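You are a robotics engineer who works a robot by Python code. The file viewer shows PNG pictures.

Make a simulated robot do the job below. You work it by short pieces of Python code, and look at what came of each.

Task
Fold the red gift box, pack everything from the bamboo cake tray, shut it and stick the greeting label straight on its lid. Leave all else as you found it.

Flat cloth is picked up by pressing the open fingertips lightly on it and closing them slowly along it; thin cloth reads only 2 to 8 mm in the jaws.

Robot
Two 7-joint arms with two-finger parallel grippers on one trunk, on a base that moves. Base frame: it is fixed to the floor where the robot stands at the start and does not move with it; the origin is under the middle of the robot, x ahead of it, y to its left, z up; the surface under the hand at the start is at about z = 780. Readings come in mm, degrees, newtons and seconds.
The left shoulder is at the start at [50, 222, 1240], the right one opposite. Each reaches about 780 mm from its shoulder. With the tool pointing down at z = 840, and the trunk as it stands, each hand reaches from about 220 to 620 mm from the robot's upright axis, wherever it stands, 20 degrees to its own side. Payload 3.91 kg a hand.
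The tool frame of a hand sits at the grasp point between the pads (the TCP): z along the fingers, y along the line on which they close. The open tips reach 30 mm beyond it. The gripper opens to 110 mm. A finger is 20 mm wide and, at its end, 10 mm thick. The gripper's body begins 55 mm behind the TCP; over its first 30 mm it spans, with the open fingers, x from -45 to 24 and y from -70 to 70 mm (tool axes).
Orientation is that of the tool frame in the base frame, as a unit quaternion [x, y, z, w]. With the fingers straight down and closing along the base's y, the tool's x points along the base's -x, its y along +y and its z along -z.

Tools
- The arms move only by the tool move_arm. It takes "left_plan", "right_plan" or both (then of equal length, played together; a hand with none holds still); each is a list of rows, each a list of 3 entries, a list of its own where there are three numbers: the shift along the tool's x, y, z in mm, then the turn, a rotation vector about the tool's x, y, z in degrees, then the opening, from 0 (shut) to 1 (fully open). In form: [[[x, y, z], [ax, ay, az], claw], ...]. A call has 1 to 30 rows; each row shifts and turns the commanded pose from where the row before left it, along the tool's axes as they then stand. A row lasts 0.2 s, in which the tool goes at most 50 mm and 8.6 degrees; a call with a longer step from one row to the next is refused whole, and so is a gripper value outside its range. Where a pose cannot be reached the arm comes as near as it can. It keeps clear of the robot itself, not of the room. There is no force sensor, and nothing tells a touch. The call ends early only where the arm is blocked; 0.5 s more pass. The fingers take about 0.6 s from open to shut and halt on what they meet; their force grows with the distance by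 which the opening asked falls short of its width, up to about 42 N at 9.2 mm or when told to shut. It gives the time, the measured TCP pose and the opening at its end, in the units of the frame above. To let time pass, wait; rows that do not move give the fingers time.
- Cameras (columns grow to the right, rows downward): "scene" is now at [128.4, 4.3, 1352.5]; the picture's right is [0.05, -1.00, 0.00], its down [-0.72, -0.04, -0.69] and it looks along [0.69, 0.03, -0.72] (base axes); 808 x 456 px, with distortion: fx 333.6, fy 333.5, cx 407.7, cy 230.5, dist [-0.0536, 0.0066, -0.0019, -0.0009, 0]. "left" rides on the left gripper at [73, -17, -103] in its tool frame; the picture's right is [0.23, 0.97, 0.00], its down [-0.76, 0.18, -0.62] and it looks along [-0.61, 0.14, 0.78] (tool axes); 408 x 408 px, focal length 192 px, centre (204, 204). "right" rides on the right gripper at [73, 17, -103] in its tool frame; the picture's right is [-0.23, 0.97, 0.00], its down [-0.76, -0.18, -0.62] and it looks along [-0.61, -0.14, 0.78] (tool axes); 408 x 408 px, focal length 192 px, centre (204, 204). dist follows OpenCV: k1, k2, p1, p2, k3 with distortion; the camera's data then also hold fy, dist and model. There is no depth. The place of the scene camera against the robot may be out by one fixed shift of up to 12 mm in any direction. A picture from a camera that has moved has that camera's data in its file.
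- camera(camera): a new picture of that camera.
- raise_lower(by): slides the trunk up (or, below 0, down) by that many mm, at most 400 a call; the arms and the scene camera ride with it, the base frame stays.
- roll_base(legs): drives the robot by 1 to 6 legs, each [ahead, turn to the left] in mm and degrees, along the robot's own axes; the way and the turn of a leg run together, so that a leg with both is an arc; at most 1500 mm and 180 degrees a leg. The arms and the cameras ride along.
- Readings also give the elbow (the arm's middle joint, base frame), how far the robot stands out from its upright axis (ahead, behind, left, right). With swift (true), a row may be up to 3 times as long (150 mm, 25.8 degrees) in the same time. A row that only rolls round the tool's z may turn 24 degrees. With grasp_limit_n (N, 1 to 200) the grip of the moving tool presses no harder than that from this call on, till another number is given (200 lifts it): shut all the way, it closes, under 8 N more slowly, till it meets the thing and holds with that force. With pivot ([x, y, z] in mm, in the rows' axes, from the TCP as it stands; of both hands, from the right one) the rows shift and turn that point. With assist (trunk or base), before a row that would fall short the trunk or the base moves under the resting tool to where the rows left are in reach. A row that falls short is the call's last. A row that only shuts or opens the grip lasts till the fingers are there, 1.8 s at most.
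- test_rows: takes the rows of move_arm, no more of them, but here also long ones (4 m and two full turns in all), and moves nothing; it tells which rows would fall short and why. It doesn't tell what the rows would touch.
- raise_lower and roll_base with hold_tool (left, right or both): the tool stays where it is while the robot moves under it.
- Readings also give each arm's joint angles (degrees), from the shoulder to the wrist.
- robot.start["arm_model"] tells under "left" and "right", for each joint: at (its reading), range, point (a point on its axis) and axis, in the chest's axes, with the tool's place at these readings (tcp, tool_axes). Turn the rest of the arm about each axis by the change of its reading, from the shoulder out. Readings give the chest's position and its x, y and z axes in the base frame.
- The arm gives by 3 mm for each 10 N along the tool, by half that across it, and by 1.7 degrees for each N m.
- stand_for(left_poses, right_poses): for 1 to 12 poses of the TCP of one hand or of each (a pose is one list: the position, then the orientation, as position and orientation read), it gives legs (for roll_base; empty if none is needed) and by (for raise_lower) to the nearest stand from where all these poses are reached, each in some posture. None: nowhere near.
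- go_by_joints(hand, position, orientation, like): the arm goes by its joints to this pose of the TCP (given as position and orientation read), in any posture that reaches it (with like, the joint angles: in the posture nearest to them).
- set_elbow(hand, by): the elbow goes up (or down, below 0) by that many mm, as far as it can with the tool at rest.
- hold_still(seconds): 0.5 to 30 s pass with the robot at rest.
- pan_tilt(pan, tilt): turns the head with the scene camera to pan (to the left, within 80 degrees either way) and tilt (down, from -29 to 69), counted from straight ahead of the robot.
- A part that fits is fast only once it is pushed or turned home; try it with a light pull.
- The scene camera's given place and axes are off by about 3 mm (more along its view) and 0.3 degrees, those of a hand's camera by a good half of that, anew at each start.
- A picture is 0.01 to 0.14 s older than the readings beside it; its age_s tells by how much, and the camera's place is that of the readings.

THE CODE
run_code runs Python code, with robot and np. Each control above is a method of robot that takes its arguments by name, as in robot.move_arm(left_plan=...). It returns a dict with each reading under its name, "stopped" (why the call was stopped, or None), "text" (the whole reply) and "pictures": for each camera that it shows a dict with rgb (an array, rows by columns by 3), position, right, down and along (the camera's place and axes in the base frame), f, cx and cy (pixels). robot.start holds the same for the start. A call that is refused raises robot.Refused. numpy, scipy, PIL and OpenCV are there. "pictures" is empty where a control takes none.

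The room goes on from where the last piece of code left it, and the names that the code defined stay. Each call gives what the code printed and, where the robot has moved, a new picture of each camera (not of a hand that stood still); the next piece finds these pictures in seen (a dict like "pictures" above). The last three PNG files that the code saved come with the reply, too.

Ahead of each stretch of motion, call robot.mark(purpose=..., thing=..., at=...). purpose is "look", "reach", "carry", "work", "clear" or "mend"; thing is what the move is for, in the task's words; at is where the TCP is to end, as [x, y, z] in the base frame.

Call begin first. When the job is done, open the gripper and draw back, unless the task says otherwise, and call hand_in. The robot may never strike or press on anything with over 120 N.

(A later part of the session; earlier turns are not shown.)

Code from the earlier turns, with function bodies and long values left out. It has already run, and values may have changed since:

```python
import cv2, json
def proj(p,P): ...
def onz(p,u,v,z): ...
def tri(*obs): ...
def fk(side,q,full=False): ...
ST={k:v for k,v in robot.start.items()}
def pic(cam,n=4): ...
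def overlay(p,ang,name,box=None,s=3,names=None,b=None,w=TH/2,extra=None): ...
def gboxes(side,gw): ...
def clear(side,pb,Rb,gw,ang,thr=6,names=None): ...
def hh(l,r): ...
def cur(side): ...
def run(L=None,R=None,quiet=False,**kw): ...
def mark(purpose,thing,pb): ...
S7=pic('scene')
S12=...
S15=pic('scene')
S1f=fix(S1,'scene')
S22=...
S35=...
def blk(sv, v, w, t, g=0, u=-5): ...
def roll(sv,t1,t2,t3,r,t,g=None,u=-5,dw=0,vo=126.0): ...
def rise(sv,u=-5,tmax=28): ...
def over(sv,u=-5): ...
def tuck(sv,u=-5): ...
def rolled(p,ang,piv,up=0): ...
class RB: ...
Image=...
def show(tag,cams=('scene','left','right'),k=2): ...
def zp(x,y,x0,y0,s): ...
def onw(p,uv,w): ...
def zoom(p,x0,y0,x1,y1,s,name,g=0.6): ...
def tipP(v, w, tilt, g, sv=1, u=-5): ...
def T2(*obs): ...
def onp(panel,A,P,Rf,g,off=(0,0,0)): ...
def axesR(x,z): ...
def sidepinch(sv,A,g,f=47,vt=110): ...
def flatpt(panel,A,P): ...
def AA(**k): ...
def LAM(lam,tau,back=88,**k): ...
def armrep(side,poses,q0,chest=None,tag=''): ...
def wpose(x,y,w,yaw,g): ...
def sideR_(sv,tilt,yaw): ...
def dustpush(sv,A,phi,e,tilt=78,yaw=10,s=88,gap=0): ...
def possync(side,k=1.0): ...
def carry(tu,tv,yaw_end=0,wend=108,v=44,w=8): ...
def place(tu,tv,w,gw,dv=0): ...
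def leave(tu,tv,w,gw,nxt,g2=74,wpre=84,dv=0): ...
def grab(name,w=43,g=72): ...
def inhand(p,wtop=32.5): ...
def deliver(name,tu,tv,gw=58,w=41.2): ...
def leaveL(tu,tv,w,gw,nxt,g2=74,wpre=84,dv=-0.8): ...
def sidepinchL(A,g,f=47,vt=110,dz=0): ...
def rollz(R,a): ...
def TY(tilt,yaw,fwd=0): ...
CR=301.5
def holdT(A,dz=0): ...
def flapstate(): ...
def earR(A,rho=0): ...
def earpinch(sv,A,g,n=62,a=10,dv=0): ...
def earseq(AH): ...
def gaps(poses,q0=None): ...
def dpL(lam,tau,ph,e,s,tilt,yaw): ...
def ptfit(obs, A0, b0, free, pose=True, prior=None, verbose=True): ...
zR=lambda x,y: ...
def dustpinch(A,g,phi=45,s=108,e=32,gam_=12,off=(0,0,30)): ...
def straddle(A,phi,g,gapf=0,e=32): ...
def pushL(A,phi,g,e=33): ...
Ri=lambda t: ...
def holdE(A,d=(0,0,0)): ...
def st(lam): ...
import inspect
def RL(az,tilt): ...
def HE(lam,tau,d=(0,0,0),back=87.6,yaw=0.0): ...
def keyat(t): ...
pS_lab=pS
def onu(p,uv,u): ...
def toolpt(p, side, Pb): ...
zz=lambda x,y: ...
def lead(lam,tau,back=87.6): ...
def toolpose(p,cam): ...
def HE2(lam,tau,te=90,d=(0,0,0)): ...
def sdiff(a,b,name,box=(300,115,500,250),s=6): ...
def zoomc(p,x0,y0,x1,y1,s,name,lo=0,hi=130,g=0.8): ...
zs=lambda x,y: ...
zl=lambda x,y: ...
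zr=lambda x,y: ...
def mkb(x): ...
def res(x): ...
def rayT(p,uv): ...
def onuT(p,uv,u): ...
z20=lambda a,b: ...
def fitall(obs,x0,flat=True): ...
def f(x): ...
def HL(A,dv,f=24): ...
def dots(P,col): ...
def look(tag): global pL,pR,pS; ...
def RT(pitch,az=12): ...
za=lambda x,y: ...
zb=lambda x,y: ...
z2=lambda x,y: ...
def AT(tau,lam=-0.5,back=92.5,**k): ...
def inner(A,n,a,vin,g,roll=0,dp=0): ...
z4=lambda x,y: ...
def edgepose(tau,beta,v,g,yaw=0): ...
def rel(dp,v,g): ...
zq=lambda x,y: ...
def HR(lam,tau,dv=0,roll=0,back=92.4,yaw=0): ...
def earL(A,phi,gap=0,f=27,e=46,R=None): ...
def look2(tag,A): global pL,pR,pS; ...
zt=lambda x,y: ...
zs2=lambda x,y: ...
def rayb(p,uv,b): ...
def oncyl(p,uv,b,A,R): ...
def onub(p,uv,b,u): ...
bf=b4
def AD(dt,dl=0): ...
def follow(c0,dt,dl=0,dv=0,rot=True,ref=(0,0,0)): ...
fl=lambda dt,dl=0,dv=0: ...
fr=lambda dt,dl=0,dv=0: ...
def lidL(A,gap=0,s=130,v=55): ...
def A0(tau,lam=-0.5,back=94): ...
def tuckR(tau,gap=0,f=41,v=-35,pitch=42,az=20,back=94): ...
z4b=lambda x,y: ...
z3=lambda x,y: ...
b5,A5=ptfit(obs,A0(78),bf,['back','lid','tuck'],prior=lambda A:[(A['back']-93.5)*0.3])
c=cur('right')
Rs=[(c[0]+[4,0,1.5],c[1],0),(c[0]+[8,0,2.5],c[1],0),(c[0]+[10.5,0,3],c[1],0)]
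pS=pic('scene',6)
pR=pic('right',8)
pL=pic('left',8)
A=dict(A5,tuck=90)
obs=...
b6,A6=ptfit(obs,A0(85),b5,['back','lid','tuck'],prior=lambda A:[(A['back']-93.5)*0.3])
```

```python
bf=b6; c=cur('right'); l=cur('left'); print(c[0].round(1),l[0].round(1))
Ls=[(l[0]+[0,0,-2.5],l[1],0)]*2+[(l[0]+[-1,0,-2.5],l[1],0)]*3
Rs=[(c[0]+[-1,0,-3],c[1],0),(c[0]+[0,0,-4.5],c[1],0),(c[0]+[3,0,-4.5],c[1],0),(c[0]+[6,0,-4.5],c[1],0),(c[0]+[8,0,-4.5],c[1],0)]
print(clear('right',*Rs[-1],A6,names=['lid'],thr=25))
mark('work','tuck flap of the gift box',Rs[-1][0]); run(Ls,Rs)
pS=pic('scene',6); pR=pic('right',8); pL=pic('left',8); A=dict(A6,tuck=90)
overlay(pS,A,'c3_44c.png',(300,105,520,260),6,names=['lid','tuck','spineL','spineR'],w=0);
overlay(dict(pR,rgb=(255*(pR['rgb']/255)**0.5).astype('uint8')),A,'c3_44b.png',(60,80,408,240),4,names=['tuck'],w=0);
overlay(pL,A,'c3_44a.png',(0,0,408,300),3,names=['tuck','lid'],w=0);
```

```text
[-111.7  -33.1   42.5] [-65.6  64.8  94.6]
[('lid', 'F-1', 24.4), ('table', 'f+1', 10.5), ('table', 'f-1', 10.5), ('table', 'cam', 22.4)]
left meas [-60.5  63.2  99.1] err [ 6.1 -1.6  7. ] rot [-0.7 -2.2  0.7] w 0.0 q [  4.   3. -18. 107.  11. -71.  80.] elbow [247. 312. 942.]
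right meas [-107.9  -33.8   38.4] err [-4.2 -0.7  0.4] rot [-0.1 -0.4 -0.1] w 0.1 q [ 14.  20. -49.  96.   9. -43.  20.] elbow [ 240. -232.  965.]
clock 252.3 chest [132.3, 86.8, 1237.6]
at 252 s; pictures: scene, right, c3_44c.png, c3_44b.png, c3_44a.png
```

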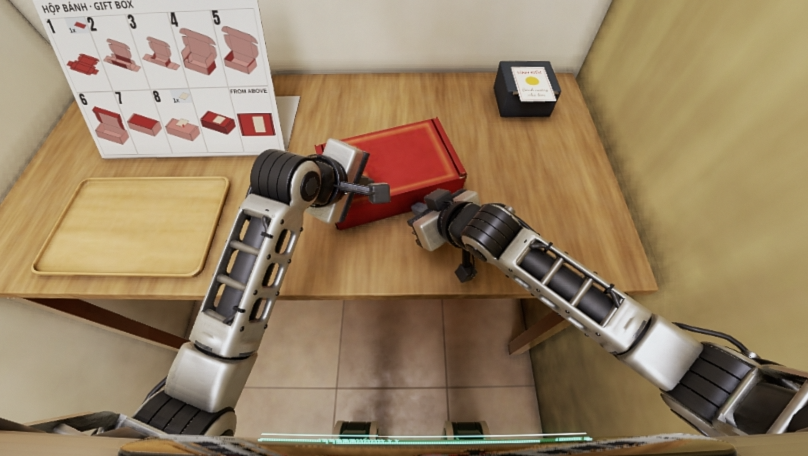

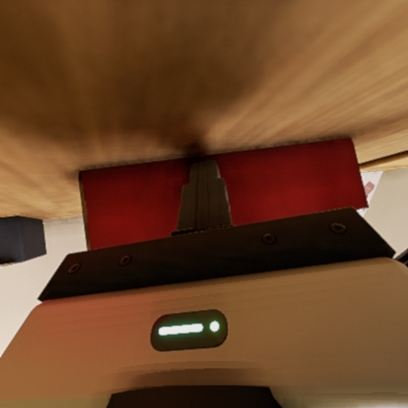

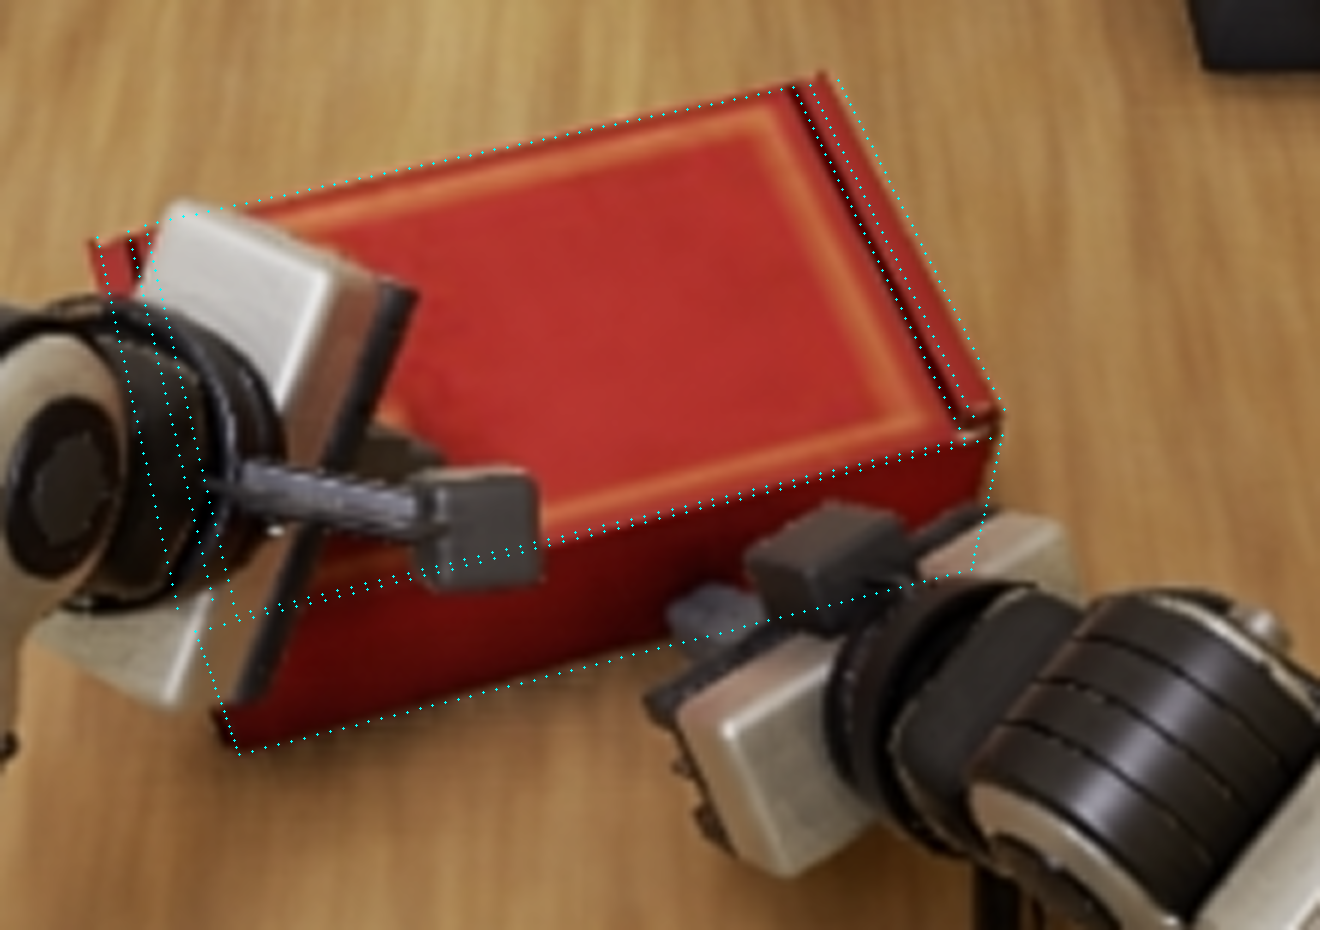

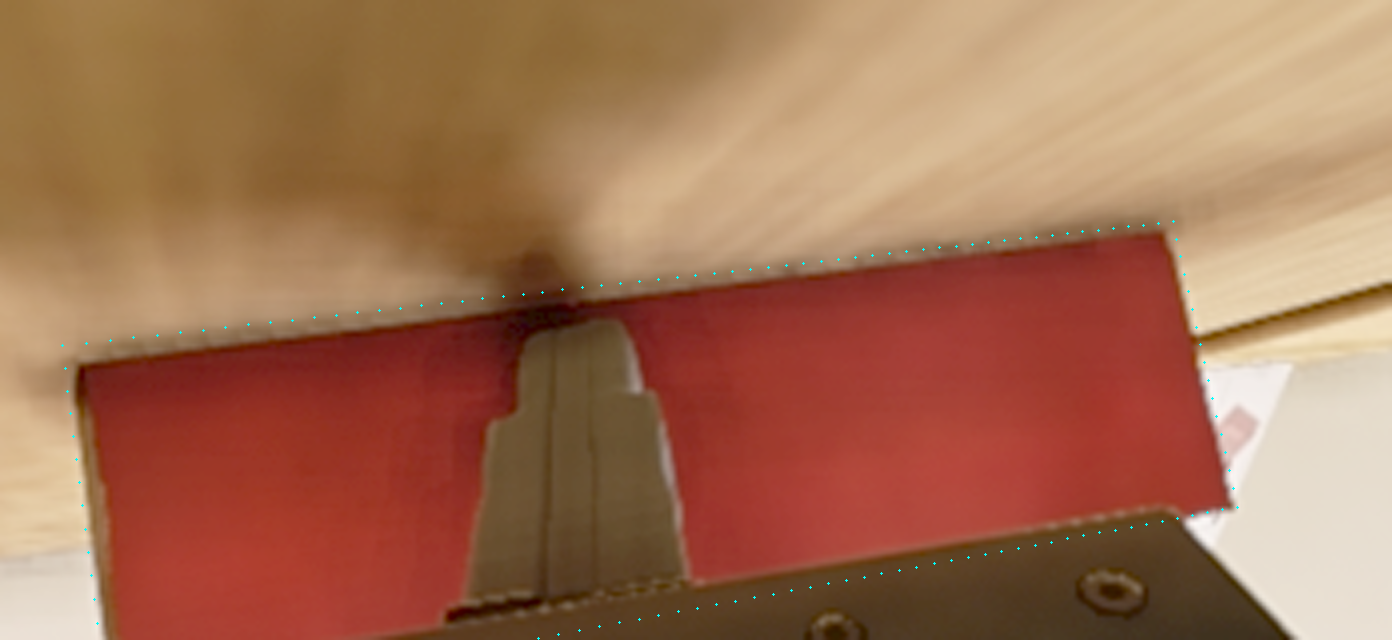

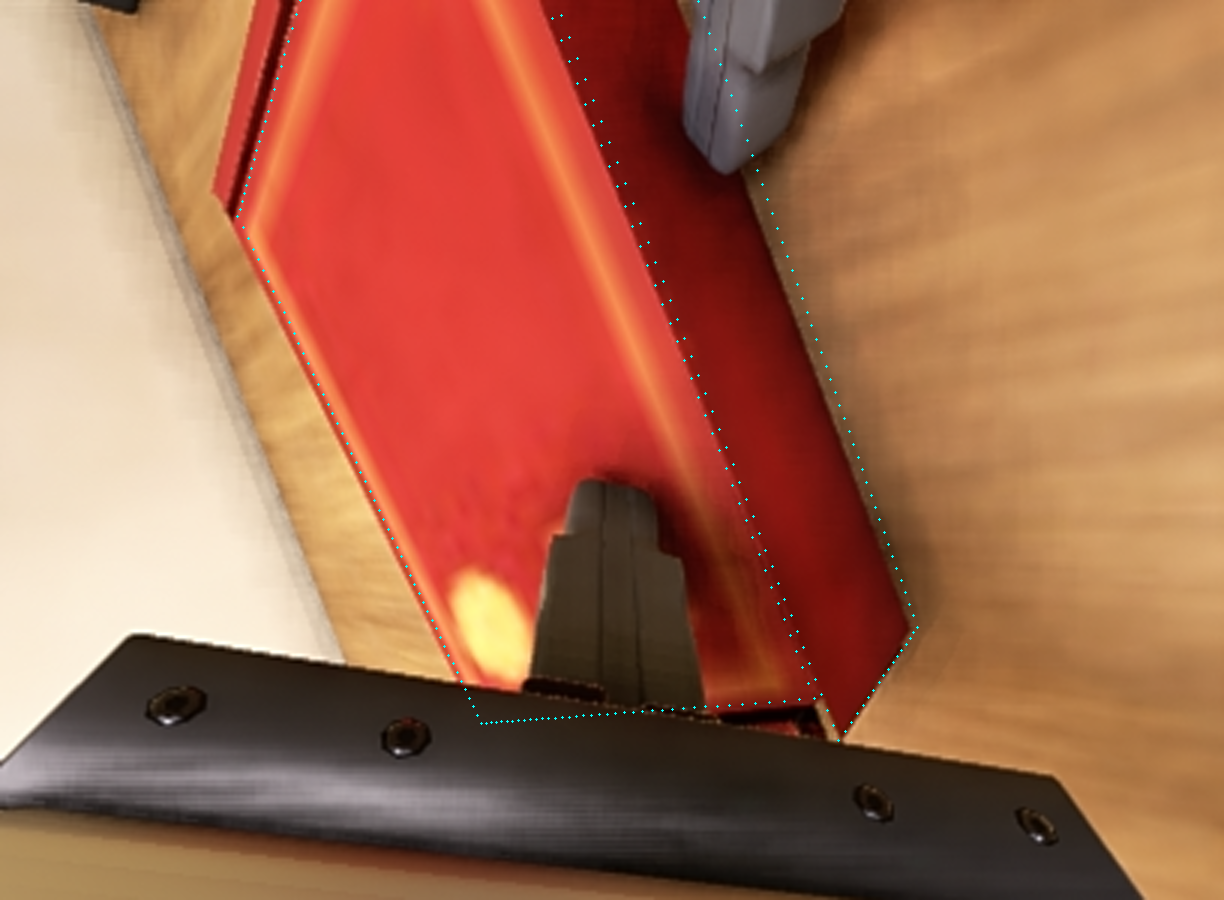

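```python
c=cur('right'); l=cur('left')
Rs=[(c[0]+[-9,0,1],c[1],0),(c[0]+[-20,-2,8],c[1],0),(c[0]+[-32,-8,22],c[1],0),(c[0]+[-40,-16,38],c[1],0)]
Ls=[l,(l[0]+[1,0,5],l[1],0),(l[0]+[0,3,16],l[1],0),(l[0]+[-4,10,34],l[1],0)]
print([hh(a,b) for a,b in zip(Ls,Rs)])
pS6=pS
mark('clear','gift box',Rs[-1][0]); run(Ls,Rs)
pS=pic('scene',6); pR=pic('right',8); pL=pic('left',8); A=dict(A6,tuck=90)
overlay(pS,A,'c3_45c.png',(300,105,520,260),6,names=['lid','tuck','spineL','spineR'],w=0);
overlay(dict(pR,rgb=(255*(pR['rgb']/255)**0.5).astype('uint8')),A,'c3_45b.png',(60,80,408,240),4,names=['tuck'],w=0);
overlay(pL,A,'c3_45a.png',(0,0,408,300),3,names=['tuck','lid'],w=0);
```

```text
[(32.5, 'cam', 'body2'), (35.5, 'cam', 'body2'), (43.8, 'cam', 'body2'), (57.9, 'cam', 'body2')]
left meas [-70.9  74.2 126.6] err [-0.4 -0.6  0.5] rot [-0.3 -0.9  0.1] w 0.0 q [  5.   4. -17. 114.  12. -79.  80.] elbow [248. 316. 944.]
right meas [-143.9  -50.1   74.4] err [-0.1 -1.  -1.6] rot [-0.2 -0.1 -0.3] w 0.1 q [  9.  27. -47. 110.  10. -50.  21.] elbow [ 212. -268.  974.]
clock 253.6 chest [135.8, 88.5, 1237.1]
at 254 s; pictures: scene, right, left, c3_45c.png, c3_45b.png, c3_45a.png
```

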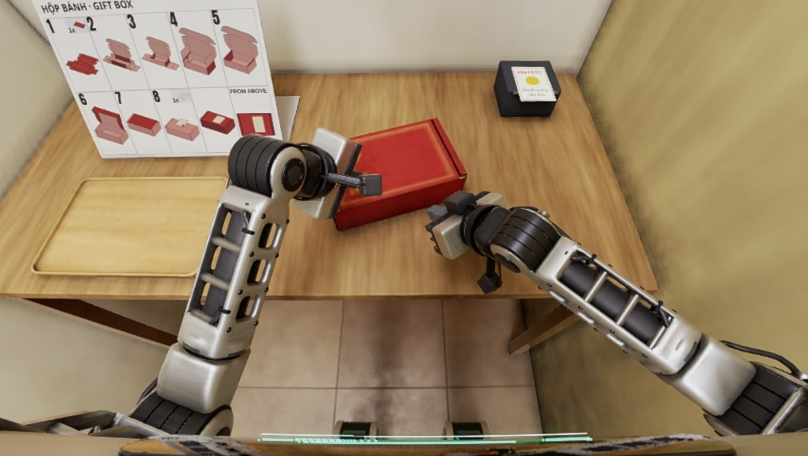

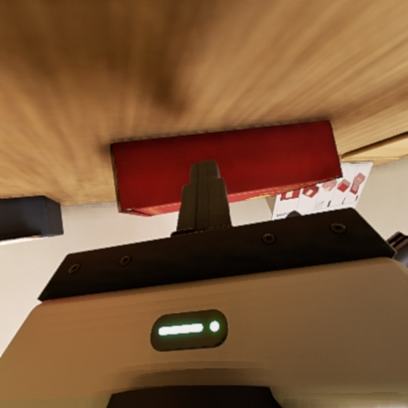

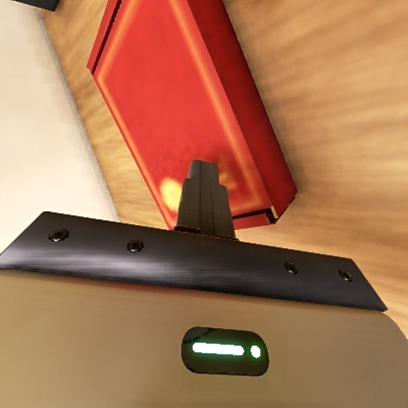

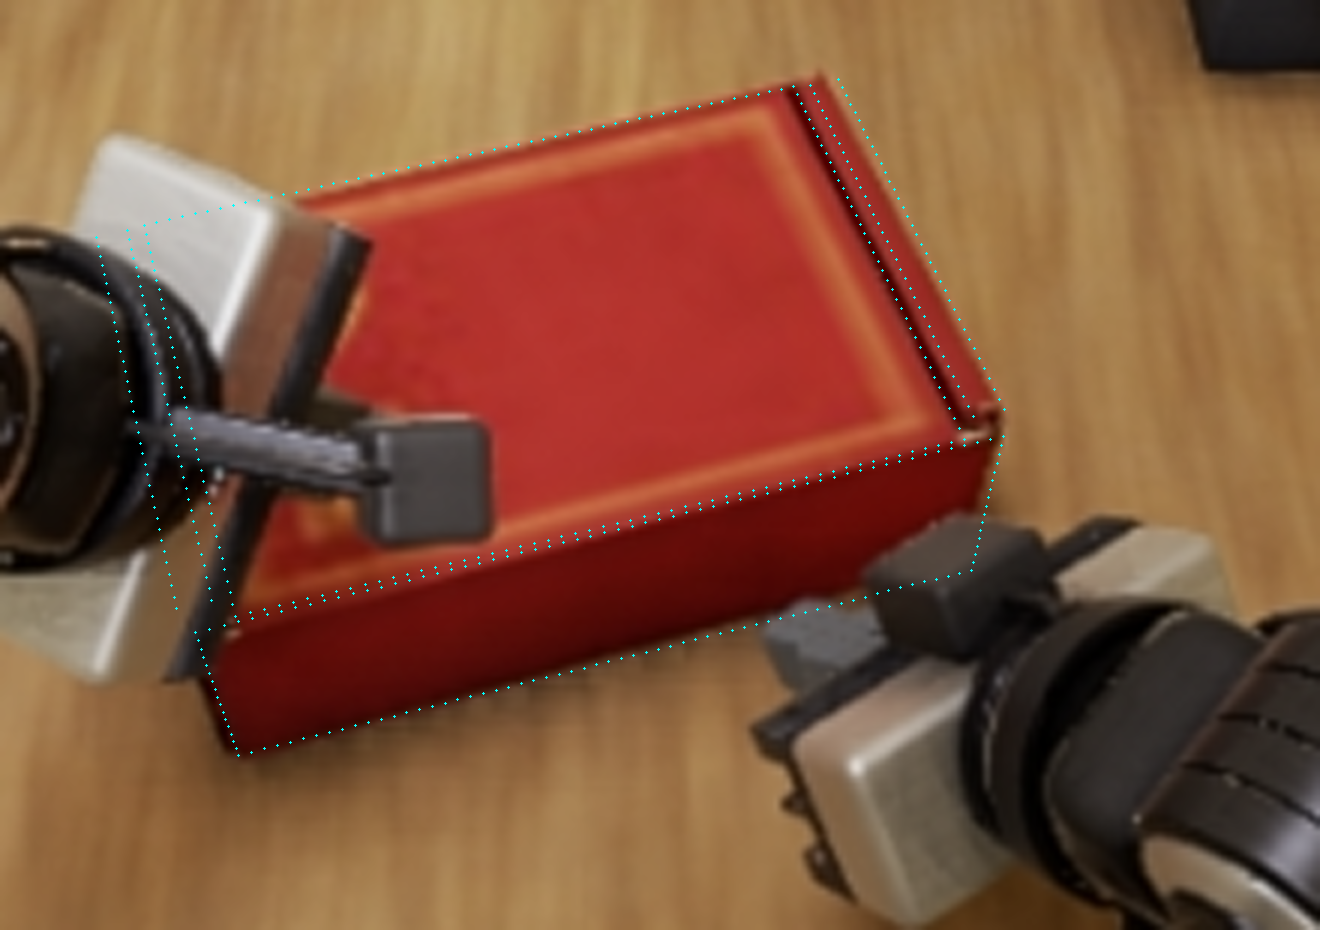

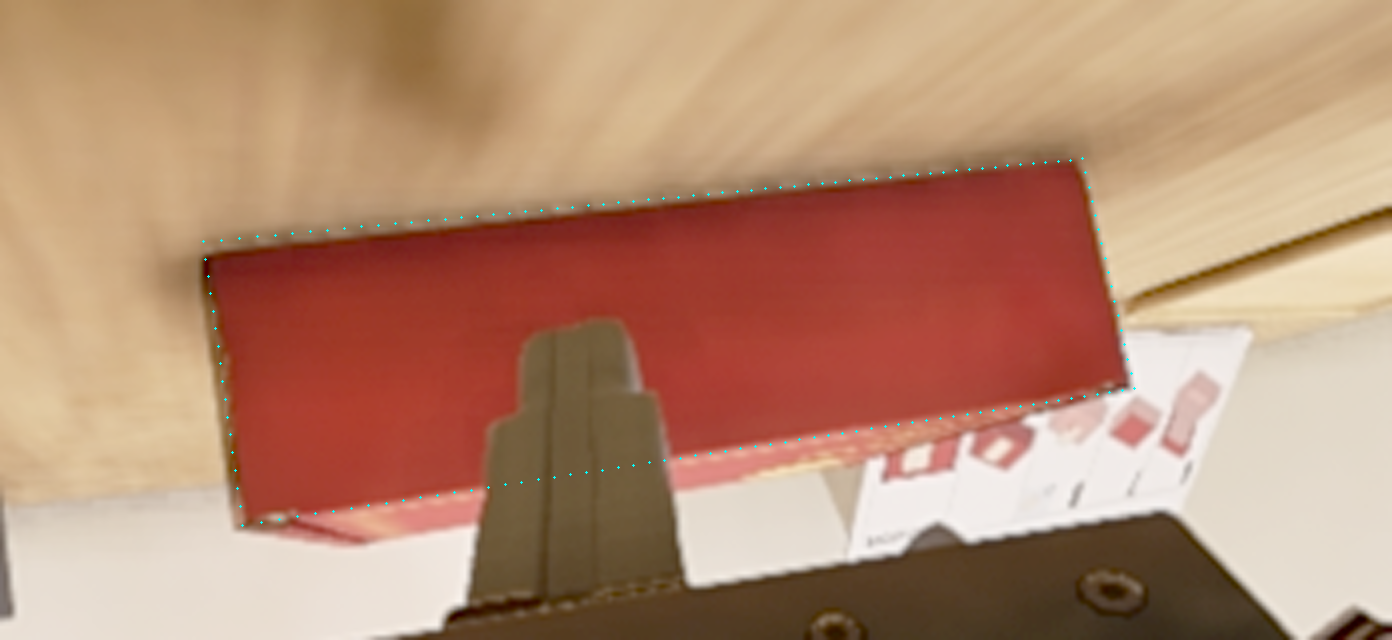

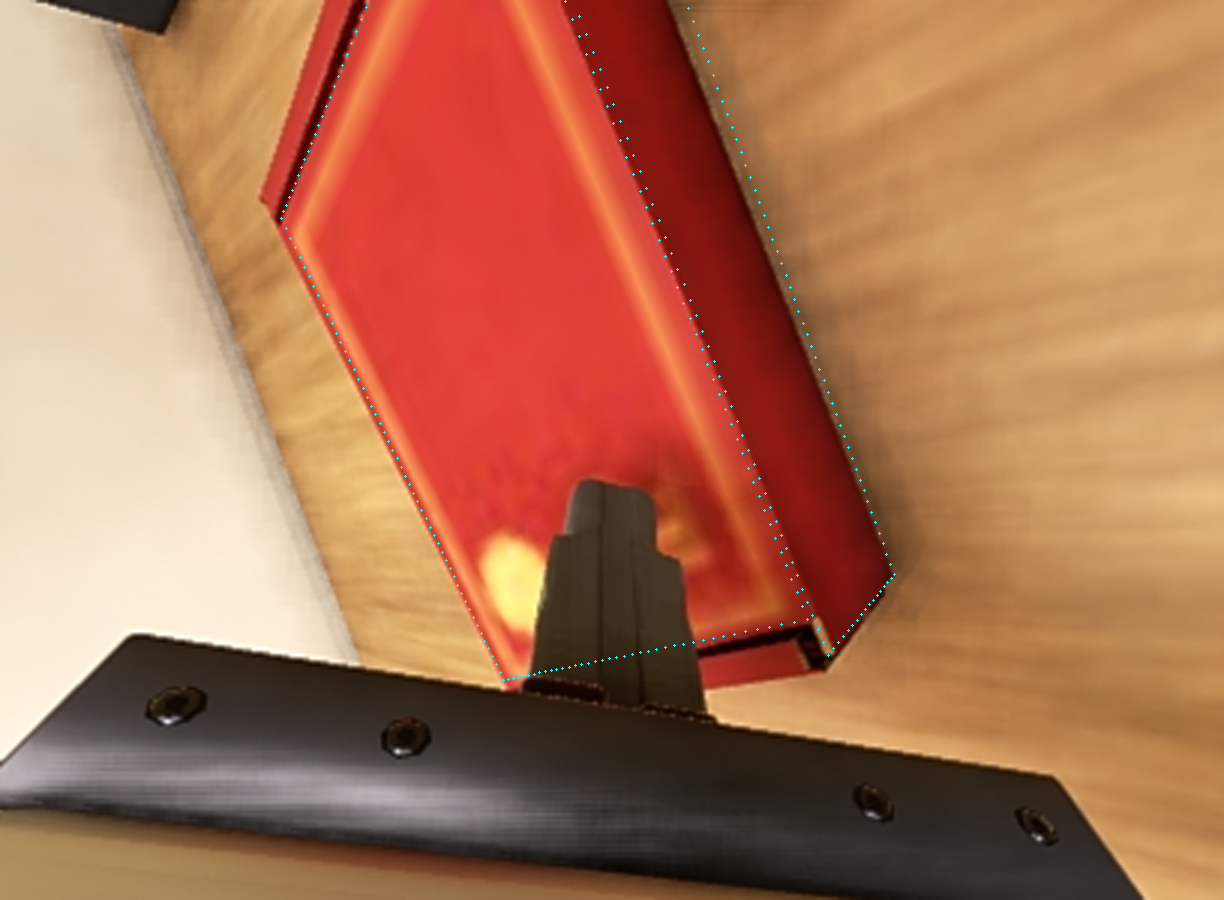

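```python
pS=pic('scene',24)
zoom(pS,480,50,575,125,14,'c3_46a.png',0.8)
zoom(pS_lab,150,80,285,150,10,'c3_46b.png',0.9)
pR=pic('right',12); zoom(pR,0,180,90,250,12,'c3_46c.png',0.6)
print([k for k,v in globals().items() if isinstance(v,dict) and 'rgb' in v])
```

```text
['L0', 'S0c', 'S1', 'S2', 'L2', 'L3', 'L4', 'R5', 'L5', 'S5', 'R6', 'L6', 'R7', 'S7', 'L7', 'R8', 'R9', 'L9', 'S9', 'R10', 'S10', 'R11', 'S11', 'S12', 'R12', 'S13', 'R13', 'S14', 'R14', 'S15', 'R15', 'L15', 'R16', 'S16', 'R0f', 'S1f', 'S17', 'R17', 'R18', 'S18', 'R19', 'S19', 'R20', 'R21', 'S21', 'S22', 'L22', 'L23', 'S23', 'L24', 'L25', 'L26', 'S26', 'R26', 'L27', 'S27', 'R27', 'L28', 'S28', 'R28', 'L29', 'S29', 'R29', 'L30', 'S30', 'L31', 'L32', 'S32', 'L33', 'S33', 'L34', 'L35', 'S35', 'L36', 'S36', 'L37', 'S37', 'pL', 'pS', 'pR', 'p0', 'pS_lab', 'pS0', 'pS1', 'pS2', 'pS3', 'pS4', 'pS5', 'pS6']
at 254 s; pictures: c3_46a.png, c3_46b.png, c3_46c.png
```

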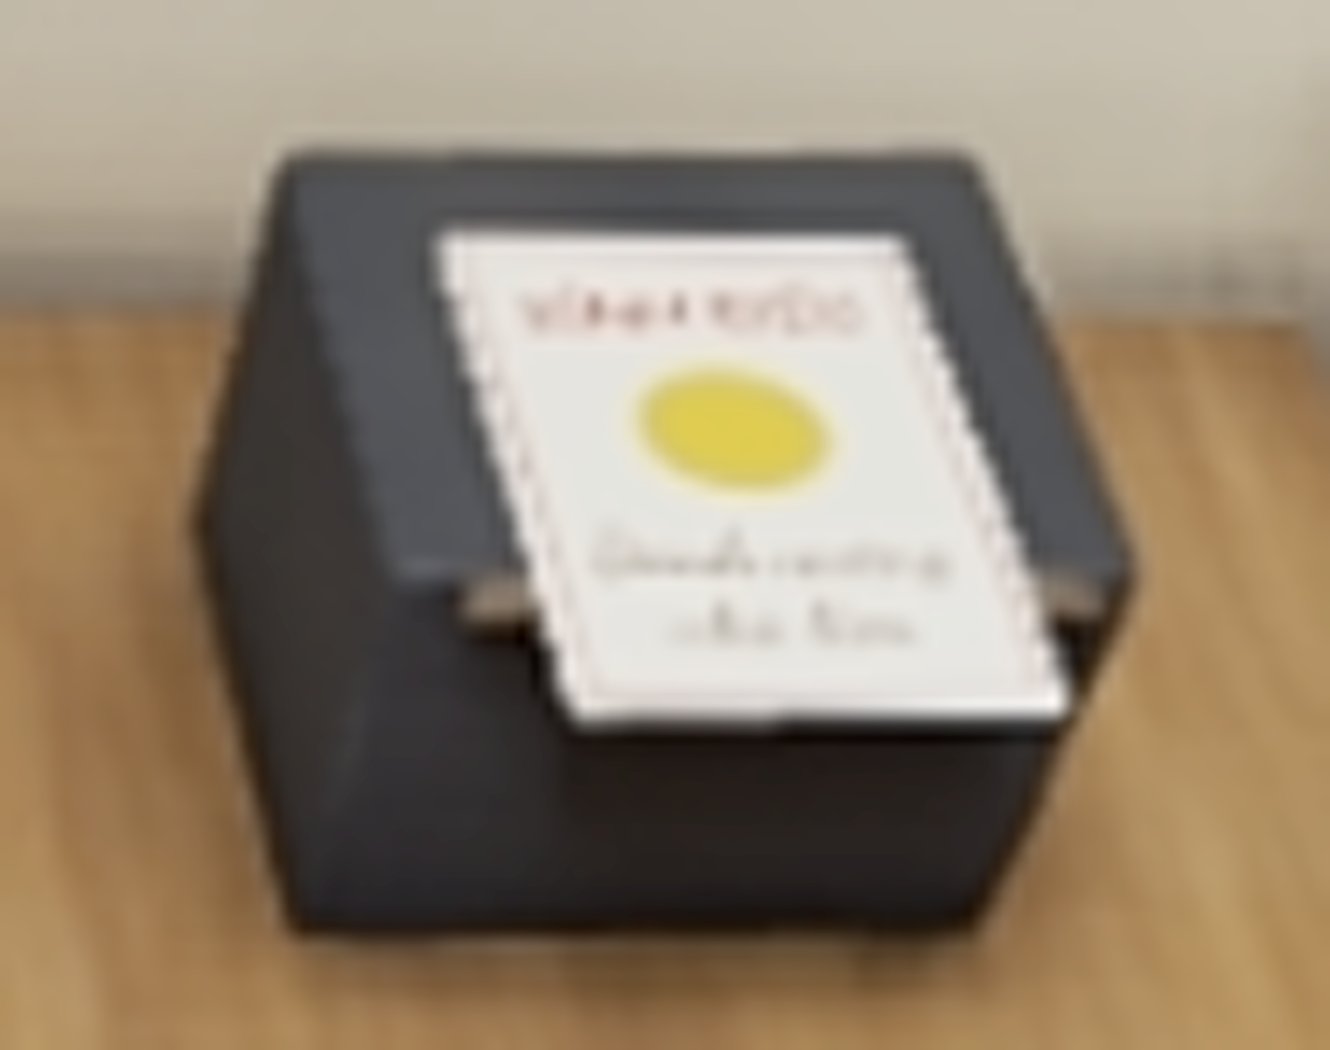

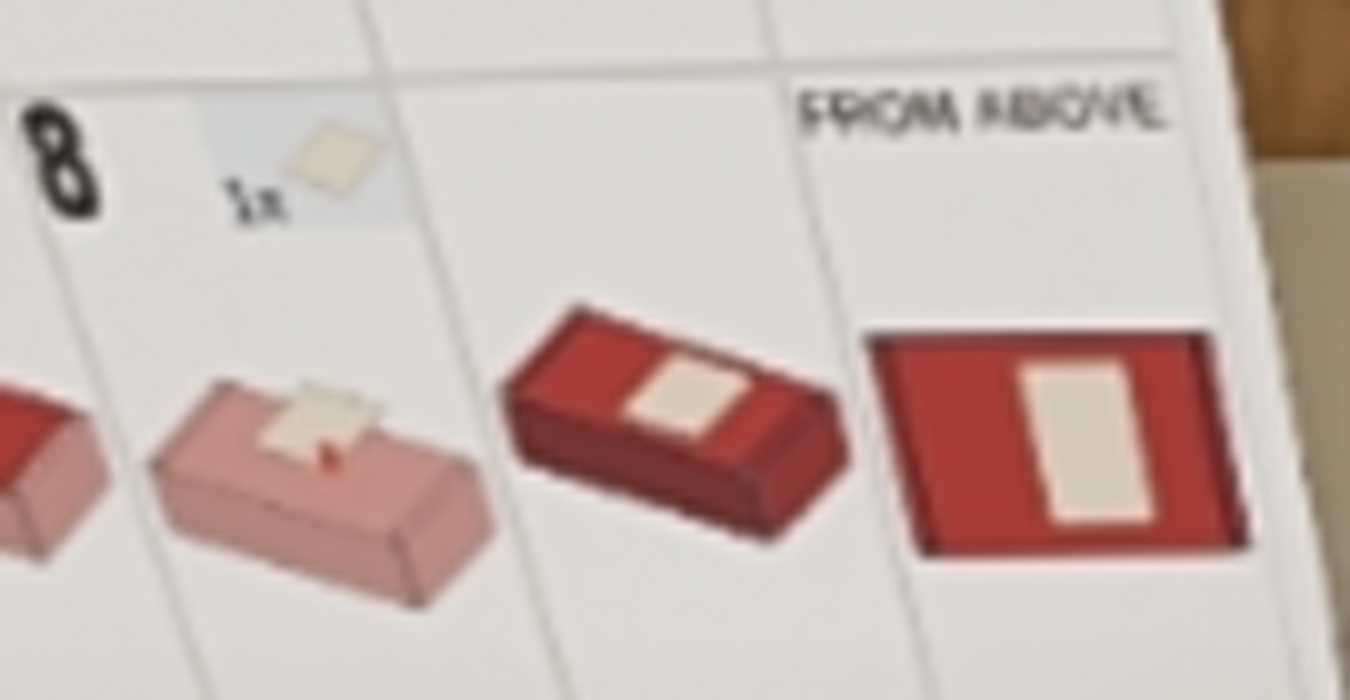

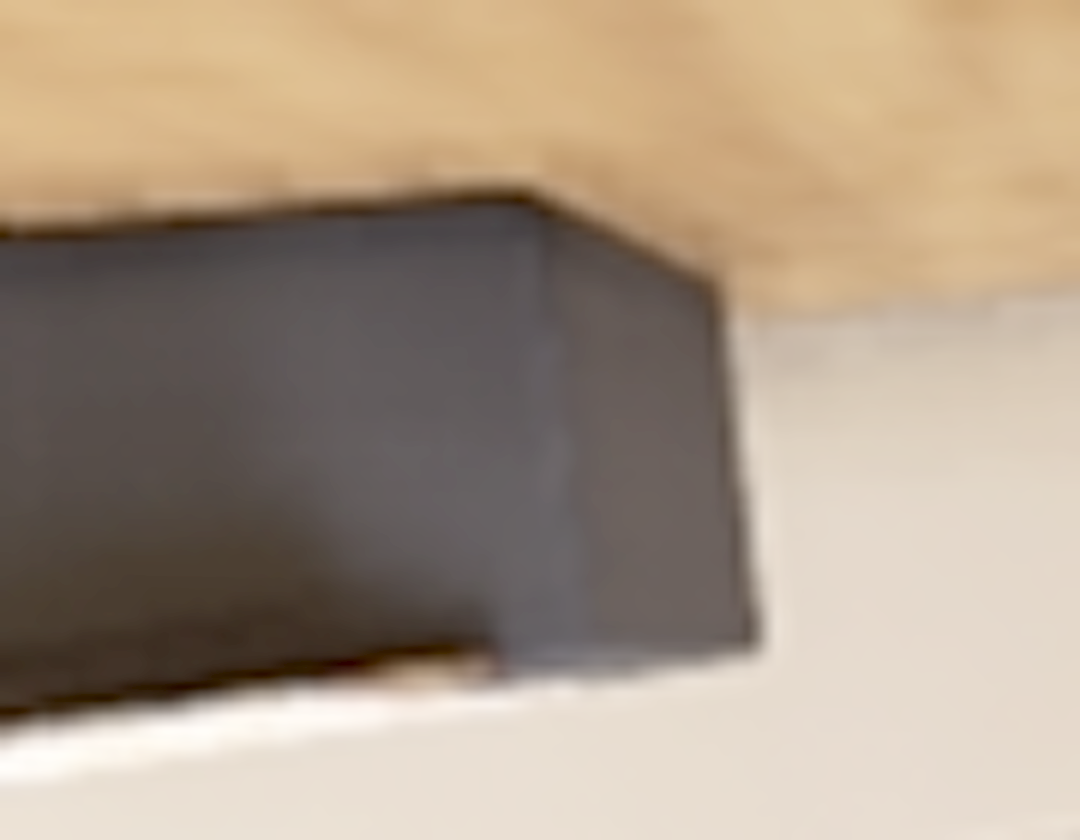

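```python
P=np.array([880,-250,850.]); tiles=[]
for k,v in list(globals().items()):
    if isinstance(v,dict) and 'rgb' in v:
        try: uv=proj(v,P)
        except Exception as e: continue
        H,W_=v['rgb'].shape[:2]
        if 10<uv[0]<W_-10 and 10<uv[1]<H-10:
            print(k,uv.round(),np.round(v['position']),round(np.linalg.norm(P-v['position'])))
            x,y=int(uv[0]),int(uv[1]); im=np.pad(v['rgb'],((60,60),(60,60),(0,0)))[y:y+120,x:x+120].astype('uint8'); im=cv2.resize(im,(200,200),interpolation=cv2.INTER_CUBIC); cv2.putText(im,k,(3,15),0,0.5,(0,255,0),1); tiles.append(im)
while len(tiles)%8: tiles.append(np.zeros((200,200,3),'uint8'))
Image.fromarray(np.vstack([np.hstack(tiles[i:i+8]) for i in range(0,len(tiles),8)])).save('c3_47a.png')
```

```text
L0 [ 24. 234.] [ 438.   98. 1171.] 648
S0c [518. 160.] [ 128.    4. 1352.] 939
S1 [510.  57.] [ 113.    0. 1333.] 941
S2 [551.  98.] [ 366.   69. 1273.] 738
S5 [554.  96.] [ 368.   71. 1264.] 732
S7 [554.  95.] [ 368.   71. 1264.] 732
S9 [554.  96.] [ 368.   70. 1264.] 732
S10 [554.  96.] [ 367.   70. 1264.] 733
S11 [554.  96.] [ 368.   70. 1264.] 732
S12 [554.  96.] [ 368.   70. 1264.] 732
S13 [554.  96.] [ 368.   70. 1264.] 732
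S14 [553.  96.] [ 366.   70. 1264.] 733
S15 [556.  94.] [ 369.   74. 1259.] 731
S16 [556.  94.] [ 369.   74. 1259.] 730
R0f [256. 296.] [ 408. -266. 1070.] 521
S1f [514.  52.] [ 117.    5. 1319.] 931
S17 [546. 118.] [ 369.   74. 1318.] 765
R18 [ 88. 330.] [694. -84. 932.] 262
S18 [546. 118.] [ 369.   74. 1318.] 765
R19 [ 80. 331.] [693. -78. 937.] 269
S19 [546. 118.] [ 369.   74. 1318.] 765
R21 [ 76. 329.] [693. -89. 969.] 274
S21 [546. 118.] [ 369.   74. 1318.] 765
S22 [546. 118.] [ 368.   74. 1318.] 766
S23 [545. 119.] [ 368.   74. 1319.] 767
S26 [546. 119.] [ 369.   75. 1320.] 766
R26 [107. 332.] [585. -44. 905.] 364
S27 [545. 119.] [ 367.   74. 1320.] 767
R27 [109. 330.] [586. -44. 904.] 364
S28 [545. 119.] [ 368.   74. 1320.] 767
R28 [109. 330.] [586. -44. 904.] 363
S29 [545. 119.] [ 368.   74. 1320.] 767
R29 [ 97. 329.] [586. -40. 905.] 366
S30 [546. 118.] [ 368.   74. 1318.] 765
S32 [545. 119.] [ 368.   74. 1320.] 767
S33 [545. 119.] [ 368.   74. 1320.] 767
S35 [546. 117.] [ 368.   74. 1316.] 765
S36 [546. 118.] [ 370.   74. 1319.] 765
S37 [546. 118.] [ 368.   74. 1318.] 765
pS [534.  80.] [ 251.   84. 1315.] 850
p0 [521. 156.] [ 132.   10. 1338.] 930
pS_lab [534.  80.] [ 251.   84. 1315.] 850
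pS0 [534.  80.] [ 251.   83. 1315.] 850
pS1 [534.  80.] [ 250.   84. 1315.] 851
pS2 [534.  80.] [ 251.   84. 1315.] 850
pS3 [534.  80.] [ 251.   84. 1315.] 851
pS4 [534.  80.] [ 251.   83. 1315.] 850
pS5 [534.  80.] [ 249.   84. 1316.] 852
pS6 [534.  80.] [ 250.   84. 1315.] 851
at 254 s; pictures: c3_47a.png
```

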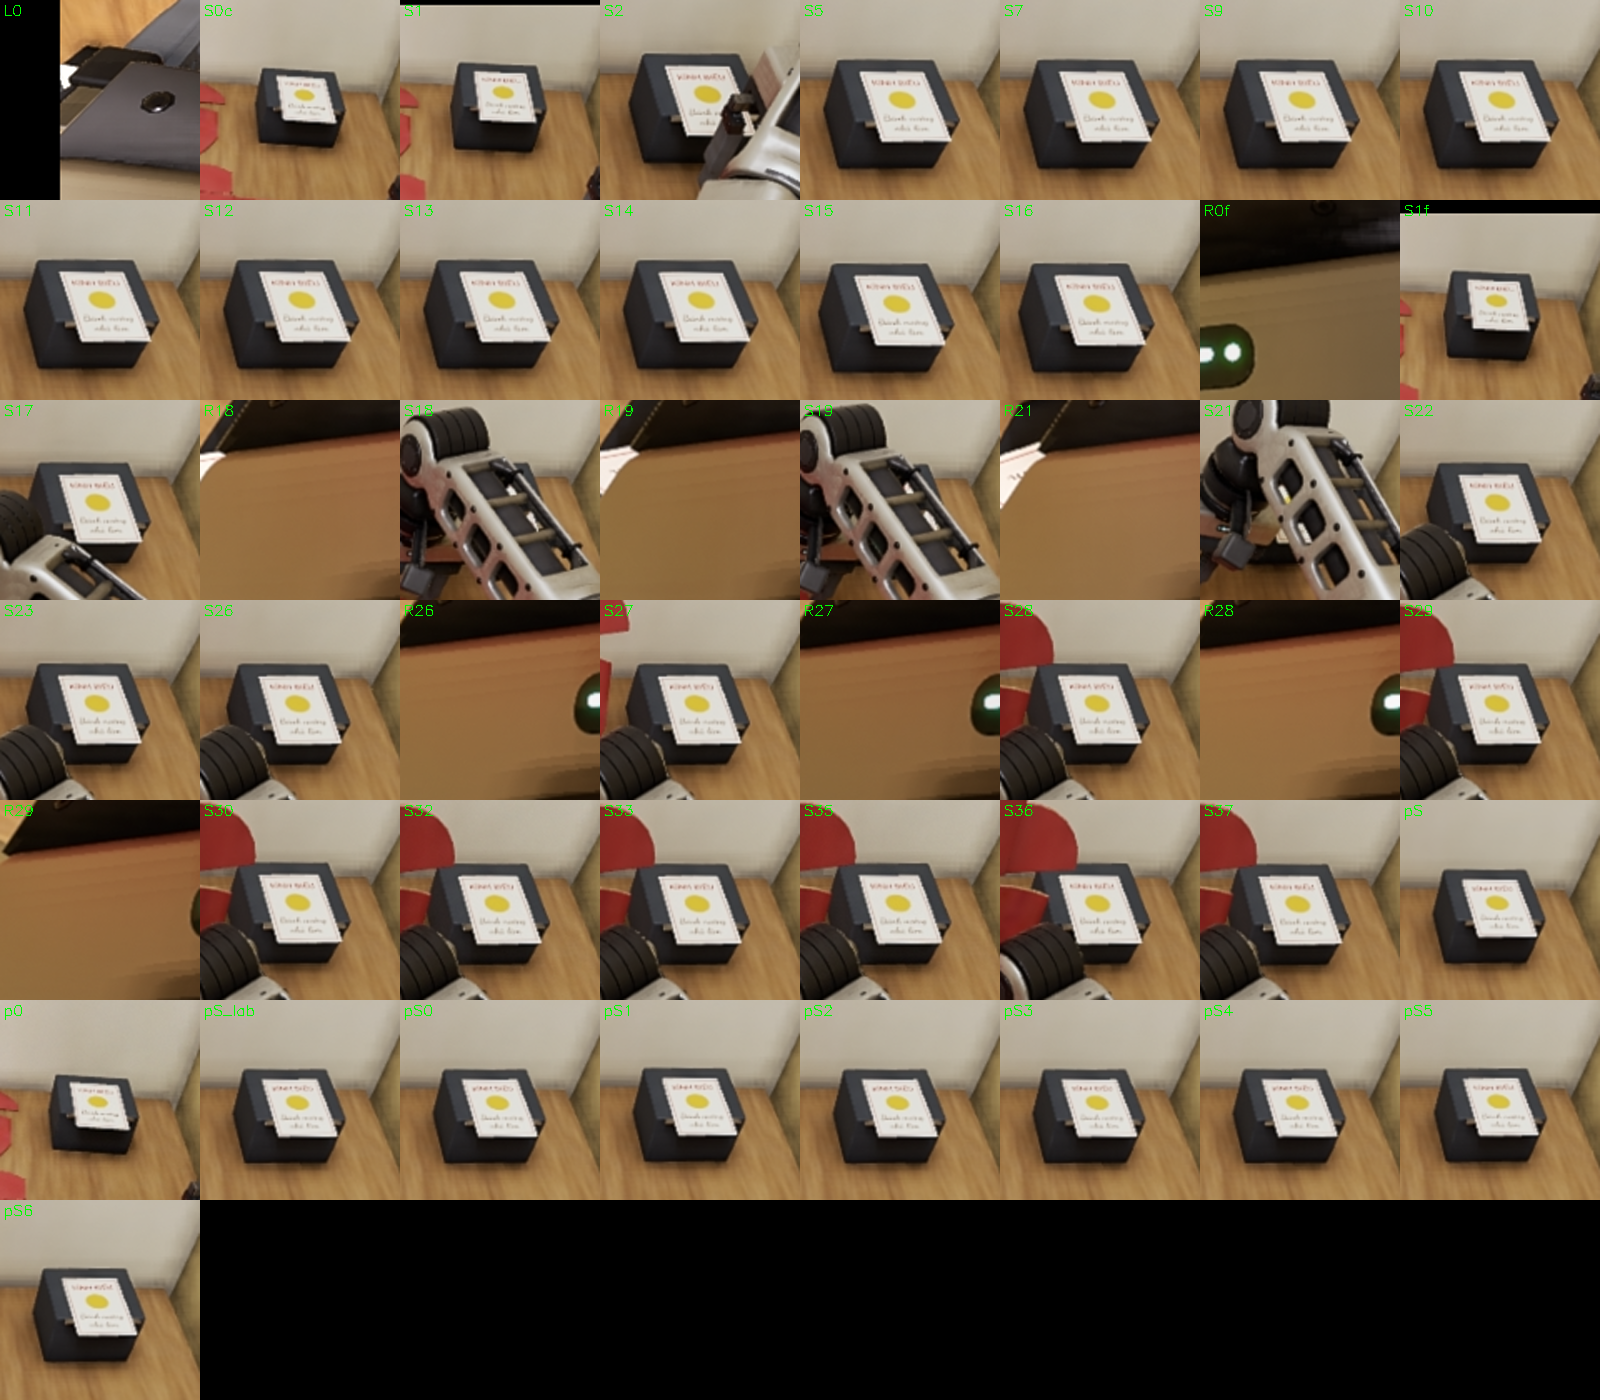

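```python
def quad(p,P=np.array([880,-250,850.]),r=42,s=8):
    uv=proj(p,P); x,y=int(uv[0]),int(uv[1]); x0,y0=x-r,max(0,y-r)
    a=cv2.resize(p['rgb'][y0:y+r,x0:x+r].astype('float32'),None,fx=s,fy=s,interpolation=cv2.INTER_LINEAR)
    g=a.max(2); m=(a[...,0]>140)&(a[...,1]>140)&((a[...,2]>130)|(a[...,0]-a[...,2]>100))
    n,lab=cv2.connectedComponents(m.astype('uint8')); cy,cx=int((uv[1]-y0+3)*s),int((uv[0]-x0)*s)
    ids,cn=np.unique(lab[cy-30:cy+30,cx-30:cx+30],return_counts=True); k=ids[ids>0][np.argmax(cn[ids>0])]
    cnt=max(cv2.findContours((lab==k).astype('uint8'),cv2.RETR_EXTERNAL,cv2.CHAIN_APPROX_NONE)[0],key=len)[:,0].astype(float)
    c=[cnt[np.argmin(cnt@d)] for d in ([1,1],[-1,1],[-1,-1],[1,-1])]; L=[]
    for i in range(4):
        a0,a1=c[i],c[(i+1)%4]; d=(a1-a0)/np.linalg.norm(a1-a0); t=(cnt-a0)@d; e=np.abs((cnt-a0)@[-d[1],d[0]]); sel=(t>12)&(t<np.linalg.norm(a1-a0)-12)&(e<9)
        vx,vy,px,py=cv2.fitLine(cnt[sel].astype('float32'),cv2.DIST_HUBER,0,0.01,0.01).ravel(); L.append(np.array([-vy,vx,vy*px-vx*py]))
    out=[]
    for i in range(4):
        h=np.cross(L[i-1],L[i]); out.append(zp(h[0]/h[2],h[1]/h[2],x0,y0,s))
    return np.array(out)   # back-left, back-right, front-right, front-left
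views=[S1f,S7,S12,S15,S22,S35,pS,pS_lab]; Q=[quad(v) for v in views]
for i in range(4):
    X,e=tri(*[(v,*q[i]) for v,q in zip(views,Q)]); print(X.round(1),np.round(e,1))
for z in (850,860,870):
    print(z,[np.round(onz(pS,*Q[6][i],z)[:2],1).tolist() for i in range(4)],[np.round(onz(S12,*Q[2][i],z)[:2],1).tolist() for i in range(4)])
zd=lambda x,y: zp(x,y,480,50,14)
print('bottom',[onz(pS,*zd(*xy),780).round(1) for xy in ((290,938),(978,930),(193,515))])
for z in (845,850,855,860): print('top',z,[onz(pS,*zd(*xy),z)[:2].round(1).tolist() for xy in ((392,585),(1135,580),(283,150),(975,152),(465,615),(1100,612))])
print('R bottom',onz(pR,*zp(530,190,0,180,12),780).round(1),onz(pR,*zp(720,280,0,180,12),780).round(1))
print(tri((pS,*zd(283,150)),(pR,*zp(765,650,0,180,12))),tri((pS,*zd(465,612)),(pR,*zp(497,668,0,180,12))),tri((pS,*zd(290,938)),(pR,*zp(530,190,0,180,12))))
```

```text
[ 792.  -176.6  933.3] [ 5.9  0.3 15.9  7.9  4.6  4.3  9.2  8.8]
[ 858.9 -247.9  873.2] [21.7  0.4  3.4  5.3  3.5  3.9  4.1  3.9]
[ 976.4 -328.3  752.9] [17.6  8.1  7.3  2.7  7.4  8.  14.2 14.1]
[ 863.2 -224.1  853.2] [32.   8.4  9.   2.9  2.8  3.6  3.3  3.5]
850 [[893.6, -234.4], [885.2, -260.3], [864.7, -252.7], [872.8, -228.7]] [[932.4, -248.5], [882.4, -265.3], [856.5, -256.9], [879.3, -236.2]]
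860 [[879.8, -227.6], [871.6, -252.9], [851.6, -245.5], [859.4, -222.0]] [[918.8, -240.8], [870.0, -257.2], [844.7, -248.9], [866.9, -228.8]]
870 [[866.0, -220.8], [857.9, -245.5], [838.4, -238.3], [846.1, -215.3]] [[905.1, -233.1], [857.6, -249.1], [832.9, -241.0], [854.5, -221.4]]
bottom [array([ 846.1, -181. ,  780. ]), array([ 840.6, -298.4,  780. ]), array([ 955.7, -188.5,  780. ])]
top 845 [[851.4, -183.0], [845.9, -301.8], [964.2, -191.8], [957.6, -310.7], [843.7, -192.7], [838.7, -293.6]]
top 850 [[845.1, -180.2], [839.6, -297.7], [956.7, -188.8], [950.1, -306.5], [837.4, -189.8], [832.4, -289.6]]
top 855 [[838.7, -177.4], [833.3, -293.6], [949.1, -185.9], [942.6, -302.3], [831.1, -186.9], [826.2, -285.6]]
top 860 [[832.3, -174.5], [827.0, -289.5], [941.5, -183.0], [935.1, -298.1], [824.8, -183.9], [819.9, -281.6]]
R bottom [ 847.9 -182.4  780. ] [ 945.4 -186.8  780. ]
(array([ 956.37530829, -189.06957815,  850.18327657]), [0.32650428388625596, 0.32650428388612585]) (array([ 836.68129074, -188.9590895 ,  851.14554613]), [0.339571606622375, 0.3395716066222855]) (array([ 845.56736132, -181.21896493,  780.44366058]), [0.41221048991042836, 0.41221048991047116])
at 254 s; pictures: none, as the robot has not moved
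```

```python
src=inspect.getsource(quad).replace("m=(a[...,0]>140)&(a[...,1]>140)&((a[...,2]>130)|(a[...,0]-a[...,2]>100))","m=(a[...,0]>150)&(a[...,1]>150)")
exec(src)
views=[S1f,S7,S12,S15,S22,S35,pS,pS_lab]; Q=[quad(v) for v in views]
for i in range(4):
    X,e=tri(*[(v,*q[i]) for v,q in zip(views,Q)]); print(X.round(1),np.round(e,1))
for z in (850,853,856):
    for v,q in ((pS,Q[6]),(S12,Q[2]),(S1f,Q[0])):
        C=np.array([onz(v,*q[i],z)[:2] for i in range(4)]); print(z,C.round(1).tolist(),np.linalg.norm(C-np.roll(C,-1,0),axis=1).round(1))
```

```text
[ 918.7 -204.1  859.9] [0.8 3.6 3.7 2.1 1.1 1.3 1.4 1.4]
[ 912.9 -278.9  861.1] [0.9 3.6 3.7 2.3 1.2 1.4 1.6 1.3]
[ 800.2 -272.8  859.1] [0.7 3.8 3.8 2.2 1.5 1.5 1.2 1.3]
[ 805.6 -197.4  858.2] [1.  3.6 3.6 2.  1.3 1.4 1.4 1.3]
850 [[931.8, -208.6], [927.1, -285.8], [809.7, -278.5], [814.7, -200.8]] [ 77.3 117.6  77.8 117.4]
850 [[936.2, -215.3], [931.6, -293.6], [813.6, -285.6], [816.9, -207.3]] [ 78.4 118.2  78.3 119.6]
850 [[934.4, -208.5], [930.8, -286.1], [812.6, -278.1], [816.2, -201.1]] [ 77.7 118.4  77.1 118.4]
853 [[927.4, -206.7], [922.7, -283.4], [806.1, -276.1], [811.1, -199.0]] [ 76.8 116.9  77.3 116.6]
853 [[932.1, -213.2], [927.5, -291.0], [810.4, -283.0], [813.6, -205.3]] [ 77.9 117.4  77.8 118.7]
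853 [[929.1, -207.2], [925.6, -284.2], [808.1, -276.3], [811.7, -199.8]] [ 77.2 117.7  76.6 117.6]
856 [[923.0, -204.9], [918.4, -281.0], [802.5, -273.8], [807.4, -197.1]] [ 76.3 116.1  76.8 115.9]
856 [[928.0, -211.2], [923.4, -288.3], [807.2, -280.4], [810.4, -203.3]] [ 77.3 116.5  77.2 117.9]
856 [[923.9, -205.8], [920.3, -282.4], [803.7, -274.5], [807.2, -198.5]] [ 76.7 116.9  76.1 116.9]
at 254 s; pictures: none, as the robot has not moved
```

```python
def drawhand(p,side,pose,box,s,name):
    x0,y0,x1,y1=box; im=cv2.resize(p['rgb'][y0:y1,x0:x1].astype('uint8'),None,fx=s,fy=s,interpolation=cv2.INTER_CUBIC)
    sg=np.array([[i,j,k] for i in(-1,1) for j in(-1,1) for k in(-1,1)])
    for bn,c,h in gboxes(side,pose[2]):
        uv=(proj(p,bf.W(pose[1].apply(np.array(c)+np.array(h)*sg)+pose[0]))-[x0,y0]+0.5)*s
        for i in range(8):
            for j in range(i):
                if np.abs(sg[i]-sg[j]).sum()==2: cv2.line(im,tuple(uv[i].astype(int)),tuple(uv[j].astype(int)),(0,255,0) if bn=='body' else (0,255,255),1)
    Image.fromarray(im).save(name)
drawhand(pS,'right',(*toolpose(pR,'right'),0),(410,175,540,305),8,'c3_48a.png')
drawhand(pS,'left',(*toolpose(pL,'left'),0),(250,110,400,240),8,'c3_48b.png')
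t,T,pts,axs=fk('right',ST['right_joint angles'],True); print(np.round(pts))
```

```text
[[  50. -158.    0.]
 [  50. -222.    0.]
 [  63. -263.  -78.]
 [ 107. -346. -265.]
 [ 173. -279. -275.]
 [ 297. -128. -256.]
 [ 331. -105. -293.]]
at 254 s; pictures: c3_48a.png, c3_48b.png
```

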